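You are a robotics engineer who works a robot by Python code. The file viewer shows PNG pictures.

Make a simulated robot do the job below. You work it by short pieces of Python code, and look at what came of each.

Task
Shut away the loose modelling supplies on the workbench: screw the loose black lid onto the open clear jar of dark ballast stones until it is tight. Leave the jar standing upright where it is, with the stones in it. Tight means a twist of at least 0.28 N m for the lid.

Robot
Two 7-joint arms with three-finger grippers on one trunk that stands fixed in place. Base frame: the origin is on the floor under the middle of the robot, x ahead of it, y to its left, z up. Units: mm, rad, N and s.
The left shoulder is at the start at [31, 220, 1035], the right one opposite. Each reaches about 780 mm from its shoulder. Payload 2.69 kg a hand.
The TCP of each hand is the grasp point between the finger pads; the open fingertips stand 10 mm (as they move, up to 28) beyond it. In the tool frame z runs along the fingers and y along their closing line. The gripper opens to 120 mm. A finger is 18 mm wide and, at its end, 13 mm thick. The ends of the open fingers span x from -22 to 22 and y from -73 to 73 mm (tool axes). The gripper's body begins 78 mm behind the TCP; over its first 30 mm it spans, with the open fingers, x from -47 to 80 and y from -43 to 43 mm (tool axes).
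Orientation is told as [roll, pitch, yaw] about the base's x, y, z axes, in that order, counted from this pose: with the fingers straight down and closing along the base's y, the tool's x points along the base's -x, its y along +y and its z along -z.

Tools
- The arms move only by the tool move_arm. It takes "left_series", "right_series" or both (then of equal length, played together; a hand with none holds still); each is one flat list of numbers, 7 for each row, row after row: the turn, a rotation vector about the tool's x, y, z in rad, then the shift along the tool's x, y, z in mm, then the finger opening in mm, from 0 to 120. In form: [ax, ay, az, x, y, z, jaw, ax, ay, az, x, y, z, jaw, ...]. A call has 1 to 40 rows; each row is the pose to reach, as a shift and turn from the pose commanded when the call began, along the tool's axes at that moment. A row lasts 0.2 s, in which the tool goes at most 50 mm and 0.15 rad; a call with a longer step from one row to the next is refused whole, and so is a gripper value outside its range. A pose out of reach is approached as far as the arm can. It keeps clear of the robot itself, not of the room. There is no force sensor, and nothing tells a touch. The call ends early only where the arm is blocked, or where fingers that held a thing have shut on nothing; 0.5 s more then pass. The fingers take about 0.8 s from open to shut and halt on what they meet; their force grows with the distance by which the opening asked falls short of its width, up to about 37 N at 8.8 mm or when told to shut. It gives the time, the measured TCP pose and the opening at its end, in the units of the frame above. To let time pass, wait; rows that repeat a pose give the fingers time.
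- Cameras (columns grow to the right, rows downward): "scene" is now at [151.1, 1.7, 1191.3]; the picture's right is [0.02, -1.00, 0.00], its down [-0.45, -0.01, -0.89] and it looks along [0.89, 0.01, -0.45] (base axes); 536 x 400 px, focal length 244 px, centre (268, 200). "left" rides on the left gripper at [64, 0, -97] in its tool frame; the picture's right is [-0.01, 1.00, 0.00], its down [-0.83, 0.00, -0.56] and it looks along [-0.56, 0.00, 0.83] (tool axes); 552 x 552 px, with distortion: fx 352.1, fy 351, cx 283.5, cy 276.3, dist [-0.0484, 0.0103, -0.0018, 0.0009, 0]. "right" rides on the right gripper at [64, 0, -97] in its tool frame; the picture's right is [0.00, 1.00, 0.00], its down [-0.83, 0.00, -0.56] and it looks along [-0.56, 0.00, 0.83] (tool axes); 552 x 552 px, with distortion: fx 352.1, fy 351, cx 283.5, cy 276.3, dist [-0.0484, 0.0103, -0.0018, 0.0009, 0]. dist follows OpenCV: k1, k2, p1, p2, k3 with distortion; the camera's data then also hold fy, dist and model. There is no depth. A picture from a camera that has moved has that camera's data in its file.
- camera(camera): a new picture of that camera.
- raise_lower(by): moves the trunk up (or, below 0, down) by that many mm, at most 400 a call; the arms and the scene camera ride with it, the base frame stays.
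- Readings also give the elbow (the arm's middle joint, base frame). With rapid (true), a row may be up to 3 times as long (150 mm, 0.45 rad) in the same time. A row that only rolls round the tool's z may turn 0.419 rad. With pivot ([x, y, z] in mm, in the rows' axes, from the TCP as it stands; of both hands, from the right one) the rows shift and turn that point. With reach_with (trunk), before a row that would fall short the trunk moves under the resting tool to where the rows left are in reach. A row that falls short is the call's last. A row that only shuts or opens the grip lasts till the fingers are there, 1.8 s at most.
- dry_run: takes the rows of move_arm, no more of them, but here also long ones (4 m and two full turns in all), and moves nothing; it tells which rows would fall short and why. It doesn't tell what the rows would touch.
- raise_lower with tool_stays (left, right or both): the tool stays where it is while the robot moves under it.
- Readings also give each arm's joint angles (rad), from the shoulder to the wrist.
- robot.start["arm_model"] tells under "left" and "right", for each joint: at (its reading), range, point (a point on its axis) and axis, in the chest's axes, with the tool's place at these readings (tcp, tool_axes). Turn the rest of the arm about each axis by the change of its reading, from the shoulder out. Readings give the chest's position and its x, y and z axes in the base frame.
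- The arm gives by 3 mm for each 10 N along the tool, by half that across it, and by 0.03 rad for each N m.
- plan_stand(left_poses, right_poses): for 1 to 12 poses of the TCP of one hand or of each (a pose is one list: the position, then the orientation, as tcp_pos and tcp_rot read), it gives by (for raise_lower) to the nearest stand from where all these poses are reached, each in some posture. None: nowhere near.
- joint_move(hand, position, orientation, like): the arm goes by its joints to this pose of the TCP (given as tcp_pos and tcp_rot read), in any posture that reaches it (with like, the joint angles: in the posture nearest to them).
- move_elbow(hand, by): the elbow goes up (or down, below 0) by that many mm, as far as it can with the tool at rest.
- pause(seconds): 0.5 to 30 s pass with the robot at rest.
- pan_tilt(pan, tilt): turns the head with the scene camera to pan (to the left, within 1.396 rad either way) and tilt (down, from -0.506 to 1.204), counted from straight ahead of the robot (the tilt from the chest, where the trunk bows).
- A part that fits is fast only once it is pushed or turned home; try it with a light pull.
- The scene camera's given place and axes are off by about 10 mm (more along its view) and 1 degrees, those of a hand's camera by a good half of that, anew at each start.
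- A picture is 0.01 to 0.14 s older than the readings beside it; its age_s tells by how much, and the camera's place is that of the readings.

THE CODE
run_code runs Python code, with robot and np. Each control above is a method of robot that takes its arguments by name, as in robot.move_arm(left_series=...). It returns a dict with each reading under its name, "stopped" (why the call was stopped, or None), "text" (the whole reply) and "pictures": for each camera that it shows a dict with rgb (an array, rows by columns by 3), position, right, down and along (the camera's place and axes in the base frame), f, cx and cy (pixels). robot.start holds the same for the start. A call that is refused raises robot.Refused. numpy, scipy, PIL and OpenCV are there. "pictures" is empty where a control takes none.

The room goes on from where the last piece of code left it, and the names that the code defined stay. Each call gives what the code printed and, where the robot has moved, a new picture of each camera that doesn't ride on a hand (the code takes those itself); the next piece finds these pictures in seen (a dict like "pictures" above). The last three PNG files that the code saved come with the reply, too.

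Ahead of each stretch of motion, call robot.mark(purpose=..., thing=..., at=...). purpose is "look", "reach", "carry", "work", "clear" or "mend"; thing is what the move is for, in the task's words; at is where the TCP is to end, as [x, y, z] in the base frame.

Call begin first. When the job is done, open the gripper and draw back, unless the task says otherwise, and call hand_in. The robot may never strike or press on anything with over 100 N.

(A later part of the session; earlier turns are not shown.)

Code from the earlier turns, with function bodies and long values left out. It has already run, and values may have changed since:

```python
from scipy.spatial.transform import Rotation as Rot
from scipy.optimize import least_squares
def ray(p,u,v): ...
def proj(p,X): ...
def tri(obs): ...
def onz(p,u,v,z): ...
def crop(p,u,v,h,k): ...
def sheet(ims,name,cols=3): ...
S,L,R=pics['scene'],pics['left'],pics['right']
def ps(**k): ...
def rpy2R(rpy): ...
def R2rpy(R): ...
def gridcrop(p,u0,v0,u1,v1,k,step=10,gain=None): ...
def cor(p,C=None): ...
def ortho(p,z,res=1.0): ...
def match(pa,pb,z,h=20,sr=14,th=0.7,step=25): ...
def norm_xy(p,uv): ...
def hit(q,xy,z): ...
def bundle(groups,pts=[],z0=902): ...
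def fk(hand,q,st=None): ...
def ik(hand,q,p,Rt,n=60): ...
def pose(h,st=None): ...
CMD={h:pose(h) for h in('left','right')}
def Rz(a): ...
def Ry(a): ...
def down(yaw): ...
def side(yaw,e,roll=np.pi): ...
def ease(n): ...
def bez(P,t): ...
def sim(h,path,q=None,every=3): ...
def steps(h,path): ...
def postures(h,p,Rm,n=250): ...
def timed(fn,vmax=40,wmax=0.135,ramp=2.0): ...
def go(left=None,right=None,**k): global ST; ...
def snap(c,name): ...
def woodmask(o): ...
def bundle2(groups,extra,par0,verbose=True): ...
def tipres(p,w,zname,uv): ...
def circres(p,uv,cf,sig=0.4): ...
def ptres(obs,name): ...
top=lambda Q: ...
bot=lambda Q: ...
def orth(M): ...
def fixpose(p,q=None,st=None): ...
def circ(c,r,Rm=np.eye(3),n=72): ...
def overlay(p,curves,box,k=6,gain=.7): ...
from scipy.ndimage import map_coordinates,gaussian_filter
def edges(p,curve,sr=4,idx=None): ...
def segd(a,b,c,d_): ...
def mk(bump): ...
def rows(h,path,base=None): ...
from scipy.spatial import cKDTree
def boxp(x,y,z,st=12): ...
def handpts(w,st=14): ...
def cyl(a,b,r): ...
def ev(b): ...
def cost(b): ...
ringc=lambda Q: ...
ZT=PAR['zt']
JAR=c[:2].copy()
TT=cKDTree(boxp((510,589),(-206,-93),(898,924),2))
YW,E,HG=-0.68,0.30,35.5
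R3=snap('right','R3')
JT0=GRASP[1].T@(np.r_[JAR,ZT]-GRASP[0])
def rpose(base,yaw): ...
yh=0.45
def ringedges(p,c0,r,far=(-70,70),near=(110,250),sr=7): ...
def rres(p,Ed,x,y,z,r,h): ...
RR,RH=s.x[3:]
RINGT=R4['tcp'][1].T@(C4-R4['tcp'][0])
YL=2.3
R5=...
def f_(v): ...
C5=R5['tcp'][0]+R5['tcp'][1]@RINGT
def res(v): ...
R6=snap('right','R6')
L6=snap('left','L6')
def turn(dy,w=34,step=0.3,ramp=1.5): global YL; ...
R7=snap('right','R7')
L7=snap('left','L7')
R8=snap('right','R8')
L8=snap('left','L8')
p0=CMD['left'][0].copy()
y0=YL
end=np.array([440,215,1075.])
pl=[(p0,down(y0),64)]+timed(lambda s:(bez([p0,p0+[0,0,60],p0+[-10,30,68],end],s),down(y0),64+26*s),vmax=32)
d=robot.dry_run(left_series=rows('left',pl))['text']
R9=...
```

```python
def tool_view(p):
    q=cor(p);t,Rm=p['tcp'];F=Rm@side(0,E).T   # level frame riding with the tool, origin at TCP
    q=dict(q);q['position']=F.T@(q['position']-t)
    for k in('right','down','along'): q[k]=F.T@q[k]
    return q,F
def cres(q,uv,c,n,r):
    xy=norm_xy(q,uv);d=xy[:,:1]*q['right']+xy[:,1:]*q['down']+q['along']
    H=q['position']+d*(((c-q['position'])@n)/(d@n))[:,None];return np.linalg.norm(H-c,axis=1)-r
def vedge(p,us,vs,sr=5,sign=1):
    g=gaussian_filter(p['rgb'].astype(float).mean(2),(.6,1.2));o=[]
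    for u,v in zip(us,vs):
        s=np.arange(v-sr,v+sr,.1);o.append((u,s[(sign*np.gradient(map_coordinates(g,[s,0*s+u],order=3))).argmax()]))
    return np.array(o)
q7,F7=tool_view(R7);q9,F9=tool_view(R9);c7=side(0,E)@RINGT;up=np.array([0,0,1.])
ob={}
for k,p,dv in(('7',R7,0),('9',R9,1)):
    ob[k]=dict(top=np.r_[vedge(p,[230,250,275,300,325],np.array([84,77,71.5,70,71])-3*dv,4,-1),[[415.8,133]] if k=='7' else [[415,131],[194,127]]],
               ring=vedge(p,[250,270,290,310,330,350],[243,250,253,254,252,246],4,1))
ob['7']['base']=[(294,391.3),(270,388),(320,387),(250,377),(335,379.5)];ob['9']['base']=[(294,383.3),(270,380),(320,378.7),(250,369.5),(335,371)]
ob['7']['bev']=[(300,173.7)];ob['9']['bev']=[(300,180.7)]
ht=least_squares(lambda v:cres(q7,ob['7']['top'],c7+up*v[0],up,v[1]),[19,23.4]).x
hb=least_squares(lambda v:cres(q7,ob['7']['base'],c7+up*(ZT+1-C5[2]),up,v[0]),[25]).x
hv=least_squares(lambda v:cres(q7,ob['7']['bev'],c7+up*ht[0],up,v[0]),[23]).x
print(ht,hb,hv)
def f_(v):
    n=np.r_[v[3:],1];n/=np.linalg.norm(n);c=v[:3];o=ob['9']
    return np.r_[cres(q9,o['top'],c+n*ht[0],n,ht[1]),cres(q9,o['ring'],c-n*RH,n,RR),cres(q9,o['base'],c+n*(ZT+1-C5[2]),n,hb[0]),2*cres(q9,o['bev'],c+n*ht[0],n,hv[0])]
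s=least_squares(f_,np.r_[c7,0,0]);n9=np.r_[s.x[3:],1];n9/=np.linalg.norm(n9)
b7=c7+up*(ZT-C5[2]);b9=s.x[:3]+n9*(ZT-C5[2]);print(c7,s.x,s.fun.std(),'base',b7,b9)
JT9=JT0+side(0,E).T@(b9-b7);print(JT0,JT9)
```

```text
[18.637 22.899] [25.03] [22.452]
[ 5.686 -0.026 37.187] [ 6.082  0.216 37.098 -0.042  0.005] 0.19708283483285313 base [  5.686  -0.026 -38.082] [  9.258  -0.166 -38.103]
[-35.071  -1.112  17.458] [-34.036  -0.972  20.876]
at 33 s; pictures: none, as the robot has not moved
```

```python
E9=E+0.043;yb=-0.65
Rend=side(yb,E9);pend=np.r_[JAR+[0,0.5],ZT-0.8]-Rend@JT9
p0=CMD['right'][0].copy()
B=[p0,p0+[25,-5,55],pend+[-10,10,55],pend]
sm=lambda s:s*s*(3-2*s)
pr=timed(lambda s:(bez(B,s),side(yh+(yb-yh)*sm(s),E+(E9-E)*sm(s)),43),vmax=26,wmax=.12,ramp=3)
H=handpts(54,5);print(pend,'tray',min(TT.query(p_+H@Rm.T)[0].min() for p_,Rm,w in pr),'open',TT.query(pend+handpts(76,4)@Rend.T)[0].min(),'table',(pend+H@Rend.T)[:,2].min()-ZT)
d=robot.dry_run(right_series=rows('right',pr))['text'];print(d,len(pr))
if 'every row' in d:
    robot.mark(purpose='carry',thing='jar of ballast stones',at=[float(v) for v in pend.round()])
    go(right=pr);R10=snap('right','R10');fixpose(R10)
    q_,F_=tool_view(R10);print('base now',R10['tcp'][0]+F_@b9,'axis',F_@n9)
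    q_,F_=tool_view(R3);print('base at first',R3['tcp'][0]+F_@b7)
```

```text
[ 668.07  -102.401  936.227] tray 10.552297863865672 open 9.838632969902935 table 8.410221017888375
every row is in reach 14
right err [-0.17   1.101  0.173] [ 0.001 -0.002  0.006]
t: 36.6
left_tcp_pos: [440.4, 214.4, 1076.7]
left_tcp_rot: [0.003, 0.001, -2.904]
left_width: 88.1
left_joint angles: [2.604, 0.578, 1.295, 1.269, -1.031, -1.874, -2.213]
left_elbow: [229.4, 355.2, 1202.6]
right_tcp_pos: [667.9, -101.3, 936.4]
right_tcp_rot: [-0.007, 1.229, 2.491]
right_width: 54.0
right_joint angles: [2.196, -0.237, 0.663, 0.878, 1.196, 1.265, 1.932]
right_elbow: [302.3, -136.7, 1101.1]
right joints allow a turn about the tool's z of: [1.047, -4.887]
trunk travel left (down, up): [-399.0, 39.0]
chest position: [12.1, 0.6, 1041.2]
chest axes: [[0.9532, 0.0, -0.3023], [0.0, 1.0, 0.0], [0.3023, 0.0, 0.9532]]
head pan, tilt: [0.016, 0.468]
right tcp [ 667.9 -101.3  936.4] from cam [ 667.694 -101.129  934.917] fk [ 668.373 -100.926  936.567] rpy [-0.007  1.229  2.491] [-0.01   1.229  2.489] [-0.005  1.23   2.491]
base now [ 674.04  -105.801  897.44 ] axis [0.001 0.003 1.   ]
base at first [ 673.74  -105.993  897.123]
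at 37 s; pictures: scene, R10.png
```

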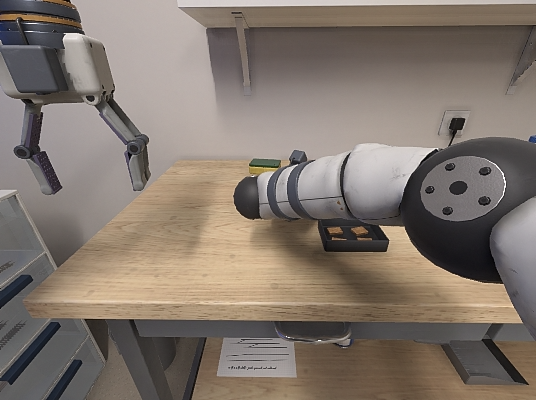

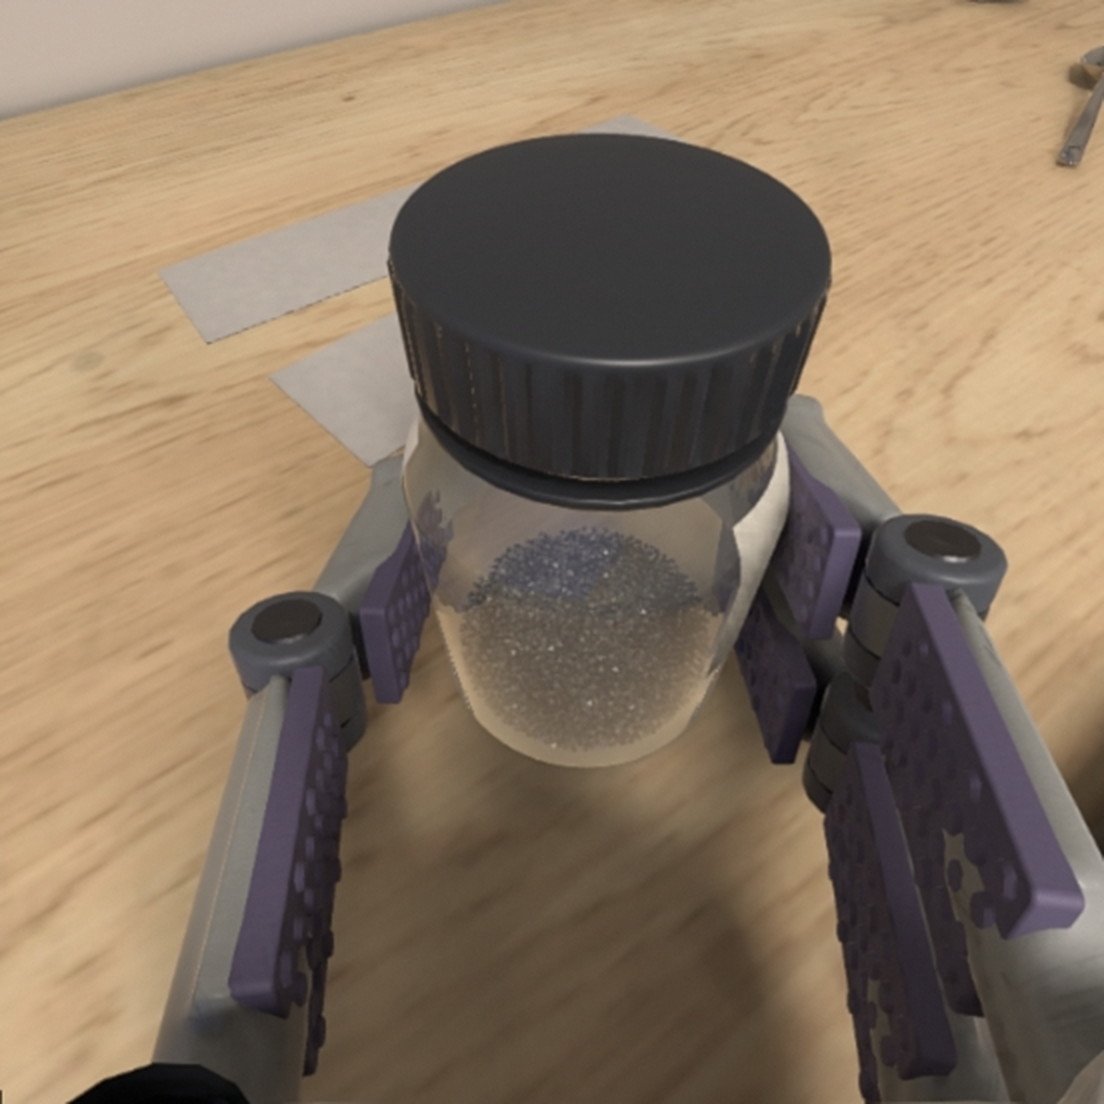

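```python
p0,Rm=CMD['right'];p0=p0.copy();end=np.array([560,-75,1060.])
B=[p0,p0-Rm[:,2]*45+[0,0,25],p0-Rm[:,2]*90+[0,0,55],end]
pr=[(p0,Rm,78)]+timed(lambda s:(bez(B,s),side(yb+0.35*sm(max(0,(s-.35)/.65)),E9),78+12*s),vmax=26,ramp=2.5)
JT=cKDTree(np.vstack([circ([674,-105.8,z],28 if z<965 else 23.5,n=48) for z in np.linspace(899,993,30)]))
H=handpts(78,4);print('jar',min(JT.query(p_+H@R_.T)[0].min() for p_,R_,w in pr),'tray',min(TT.query(p_+H@R_.T)[0].min() for p_,R_,w in pr))
d=robot.dry_run(right_series=rows('right',pr))['text'];print(d,len(pr))
if 'every row' in d:
    robot.mark(purpose='clear',thing='jar of ballast stones',at=[float(v) for v in end])
    go(right=pr);R11=snap('right','R11');S9=snap('scene','S9')
    sheet([gridcrop(p,240,140,536,280,4,step=20) for p in(S,S9)],'a.png',1)
```

```text
jar 1.3155737767956033 tray 9.579426606574948
every row is in reach 11
right err [-1.4  1.9 -2. ] [-0.     0.003  0.007]
t: 39.9
left_tcp_pos: [440.4, 214.3, 1076.5]
left_tcp_rot: [0.003, -0.001, -2.904]
left_width: 88.1
left_joint angles: [2.601, 0.578, 1.293, 1.269, -1.031, -1.873, -2.213]
left_elbow: [229.4, 355.2, 1202.6]
right_tcp_pos: [558.6, -73.1, 1058.0]
right_tcp_rot: [0.003, 1.225, 2.851]
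right_width: 89.9
right_joint angles: [2.747, 0.079, 0.881, 1.754, 1.129, 1.25, 2.021]
right_elbow: [235.2, -220.8, 1248.7]
right joints allow a turn about the tool's z of: [2.269, -5.061]
trunk travel left (down, up): [-399.0, 39.0]
chest position: [11.6, 0.6, 1041.9]
chest axes: [[0.9539, 0.0, -0.3002], [0.0, 1.0, 0.0], [0.3002, 0.0, 0.9539]]
head pan, tilt: [0.016, 0.468]
at 40 s; pictures: scene, R11.png, S9.png, a.png
```

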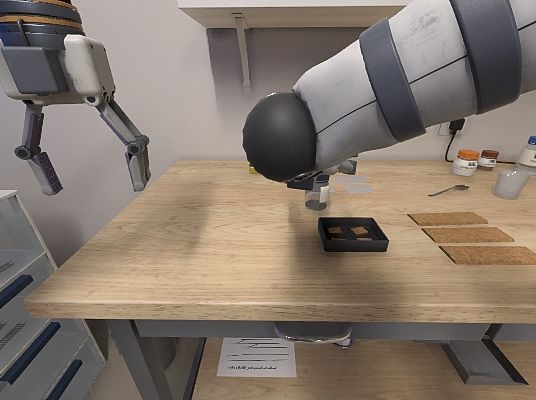

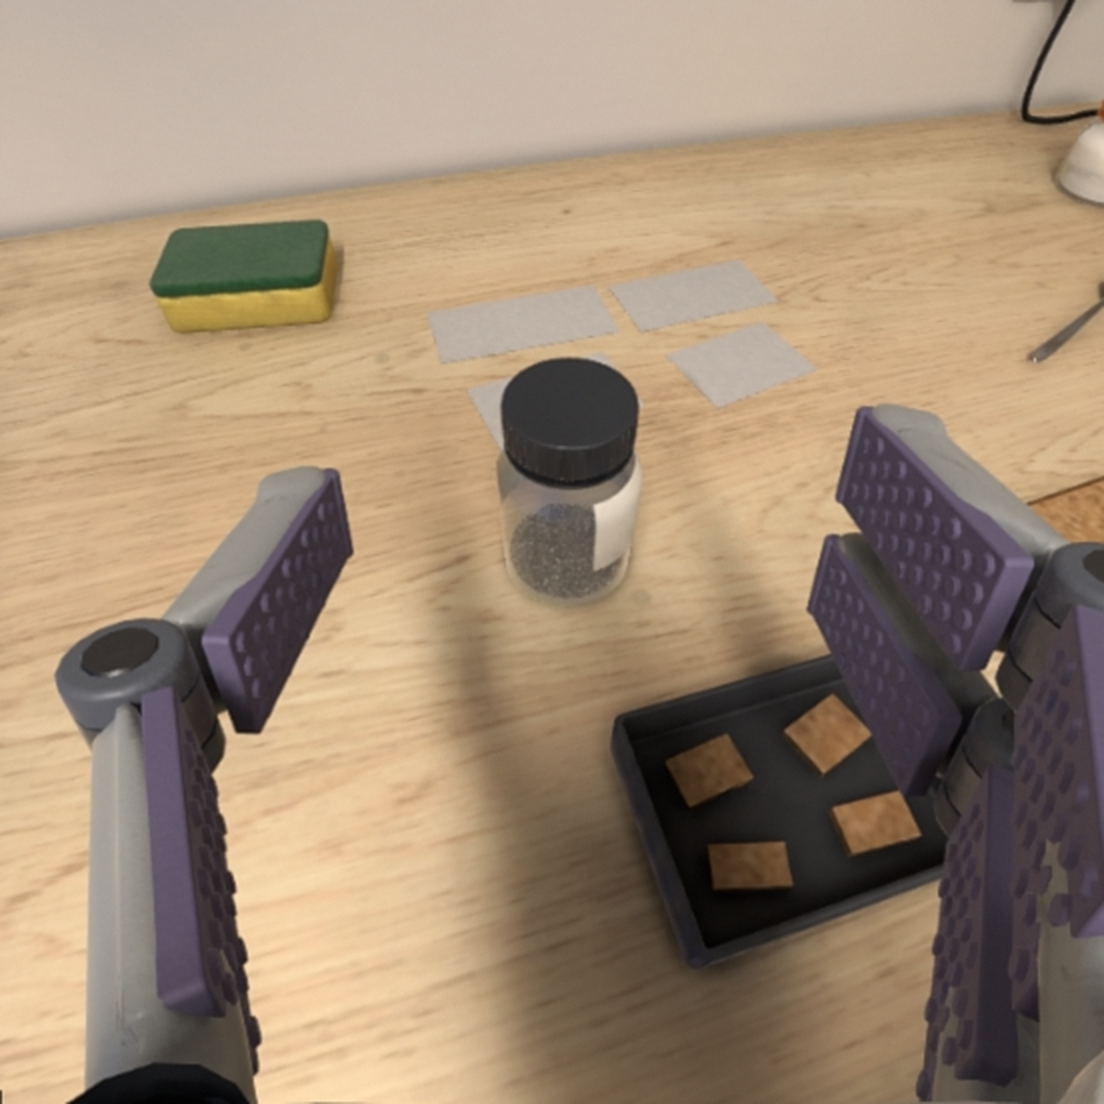

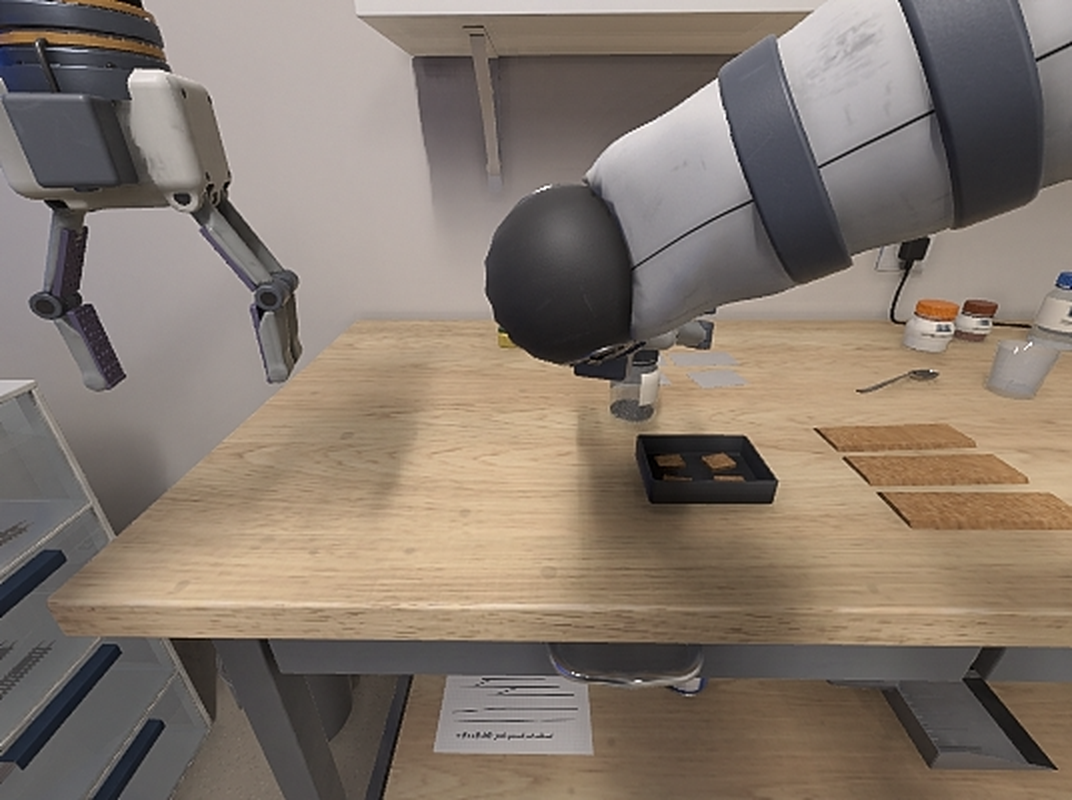

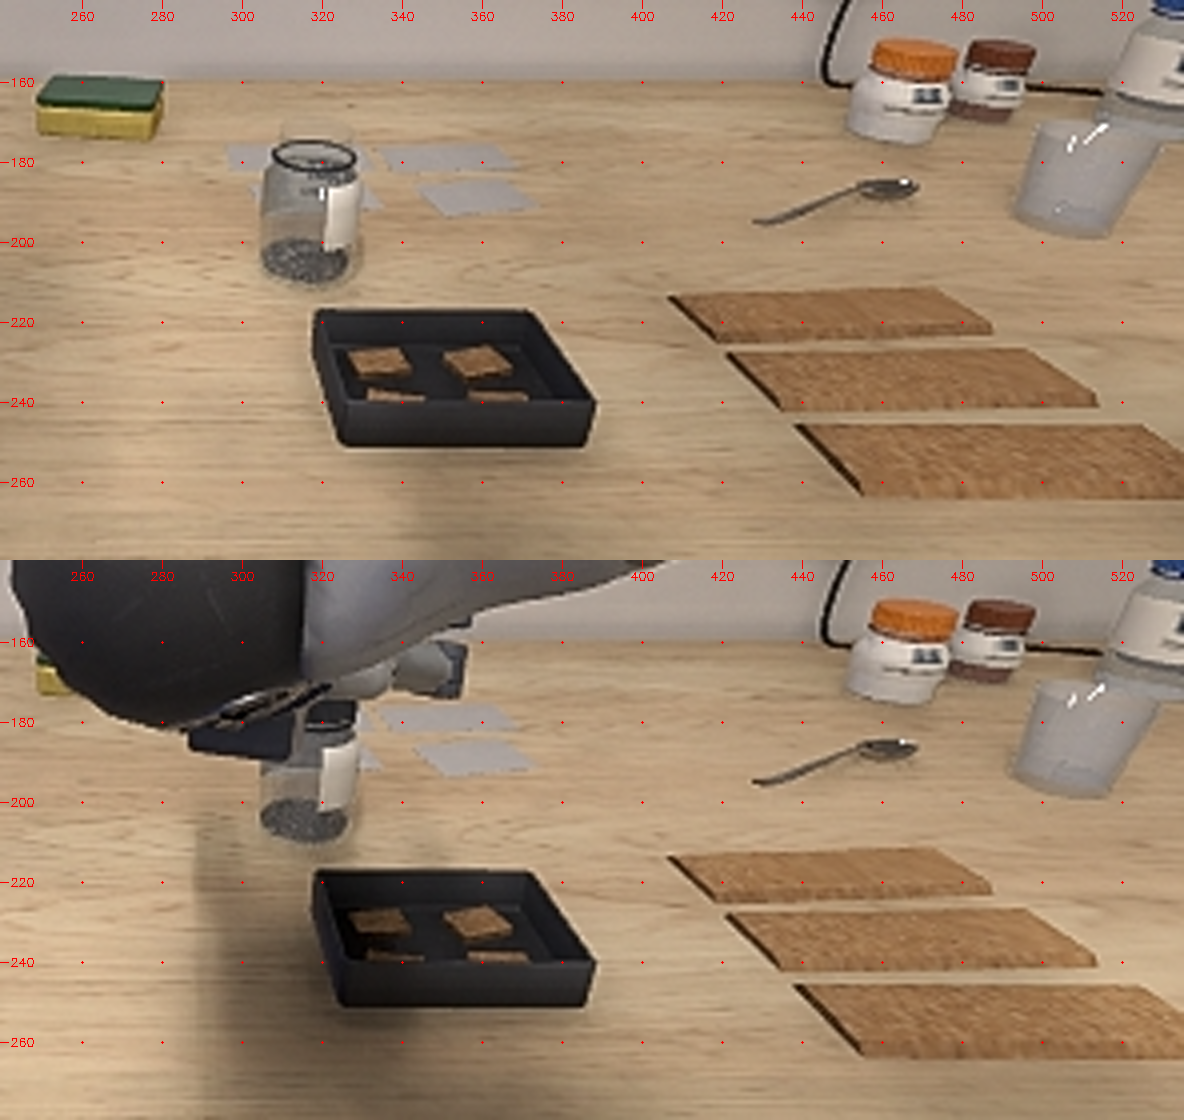

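Request:
hand_in()

```text
Handed in.
```

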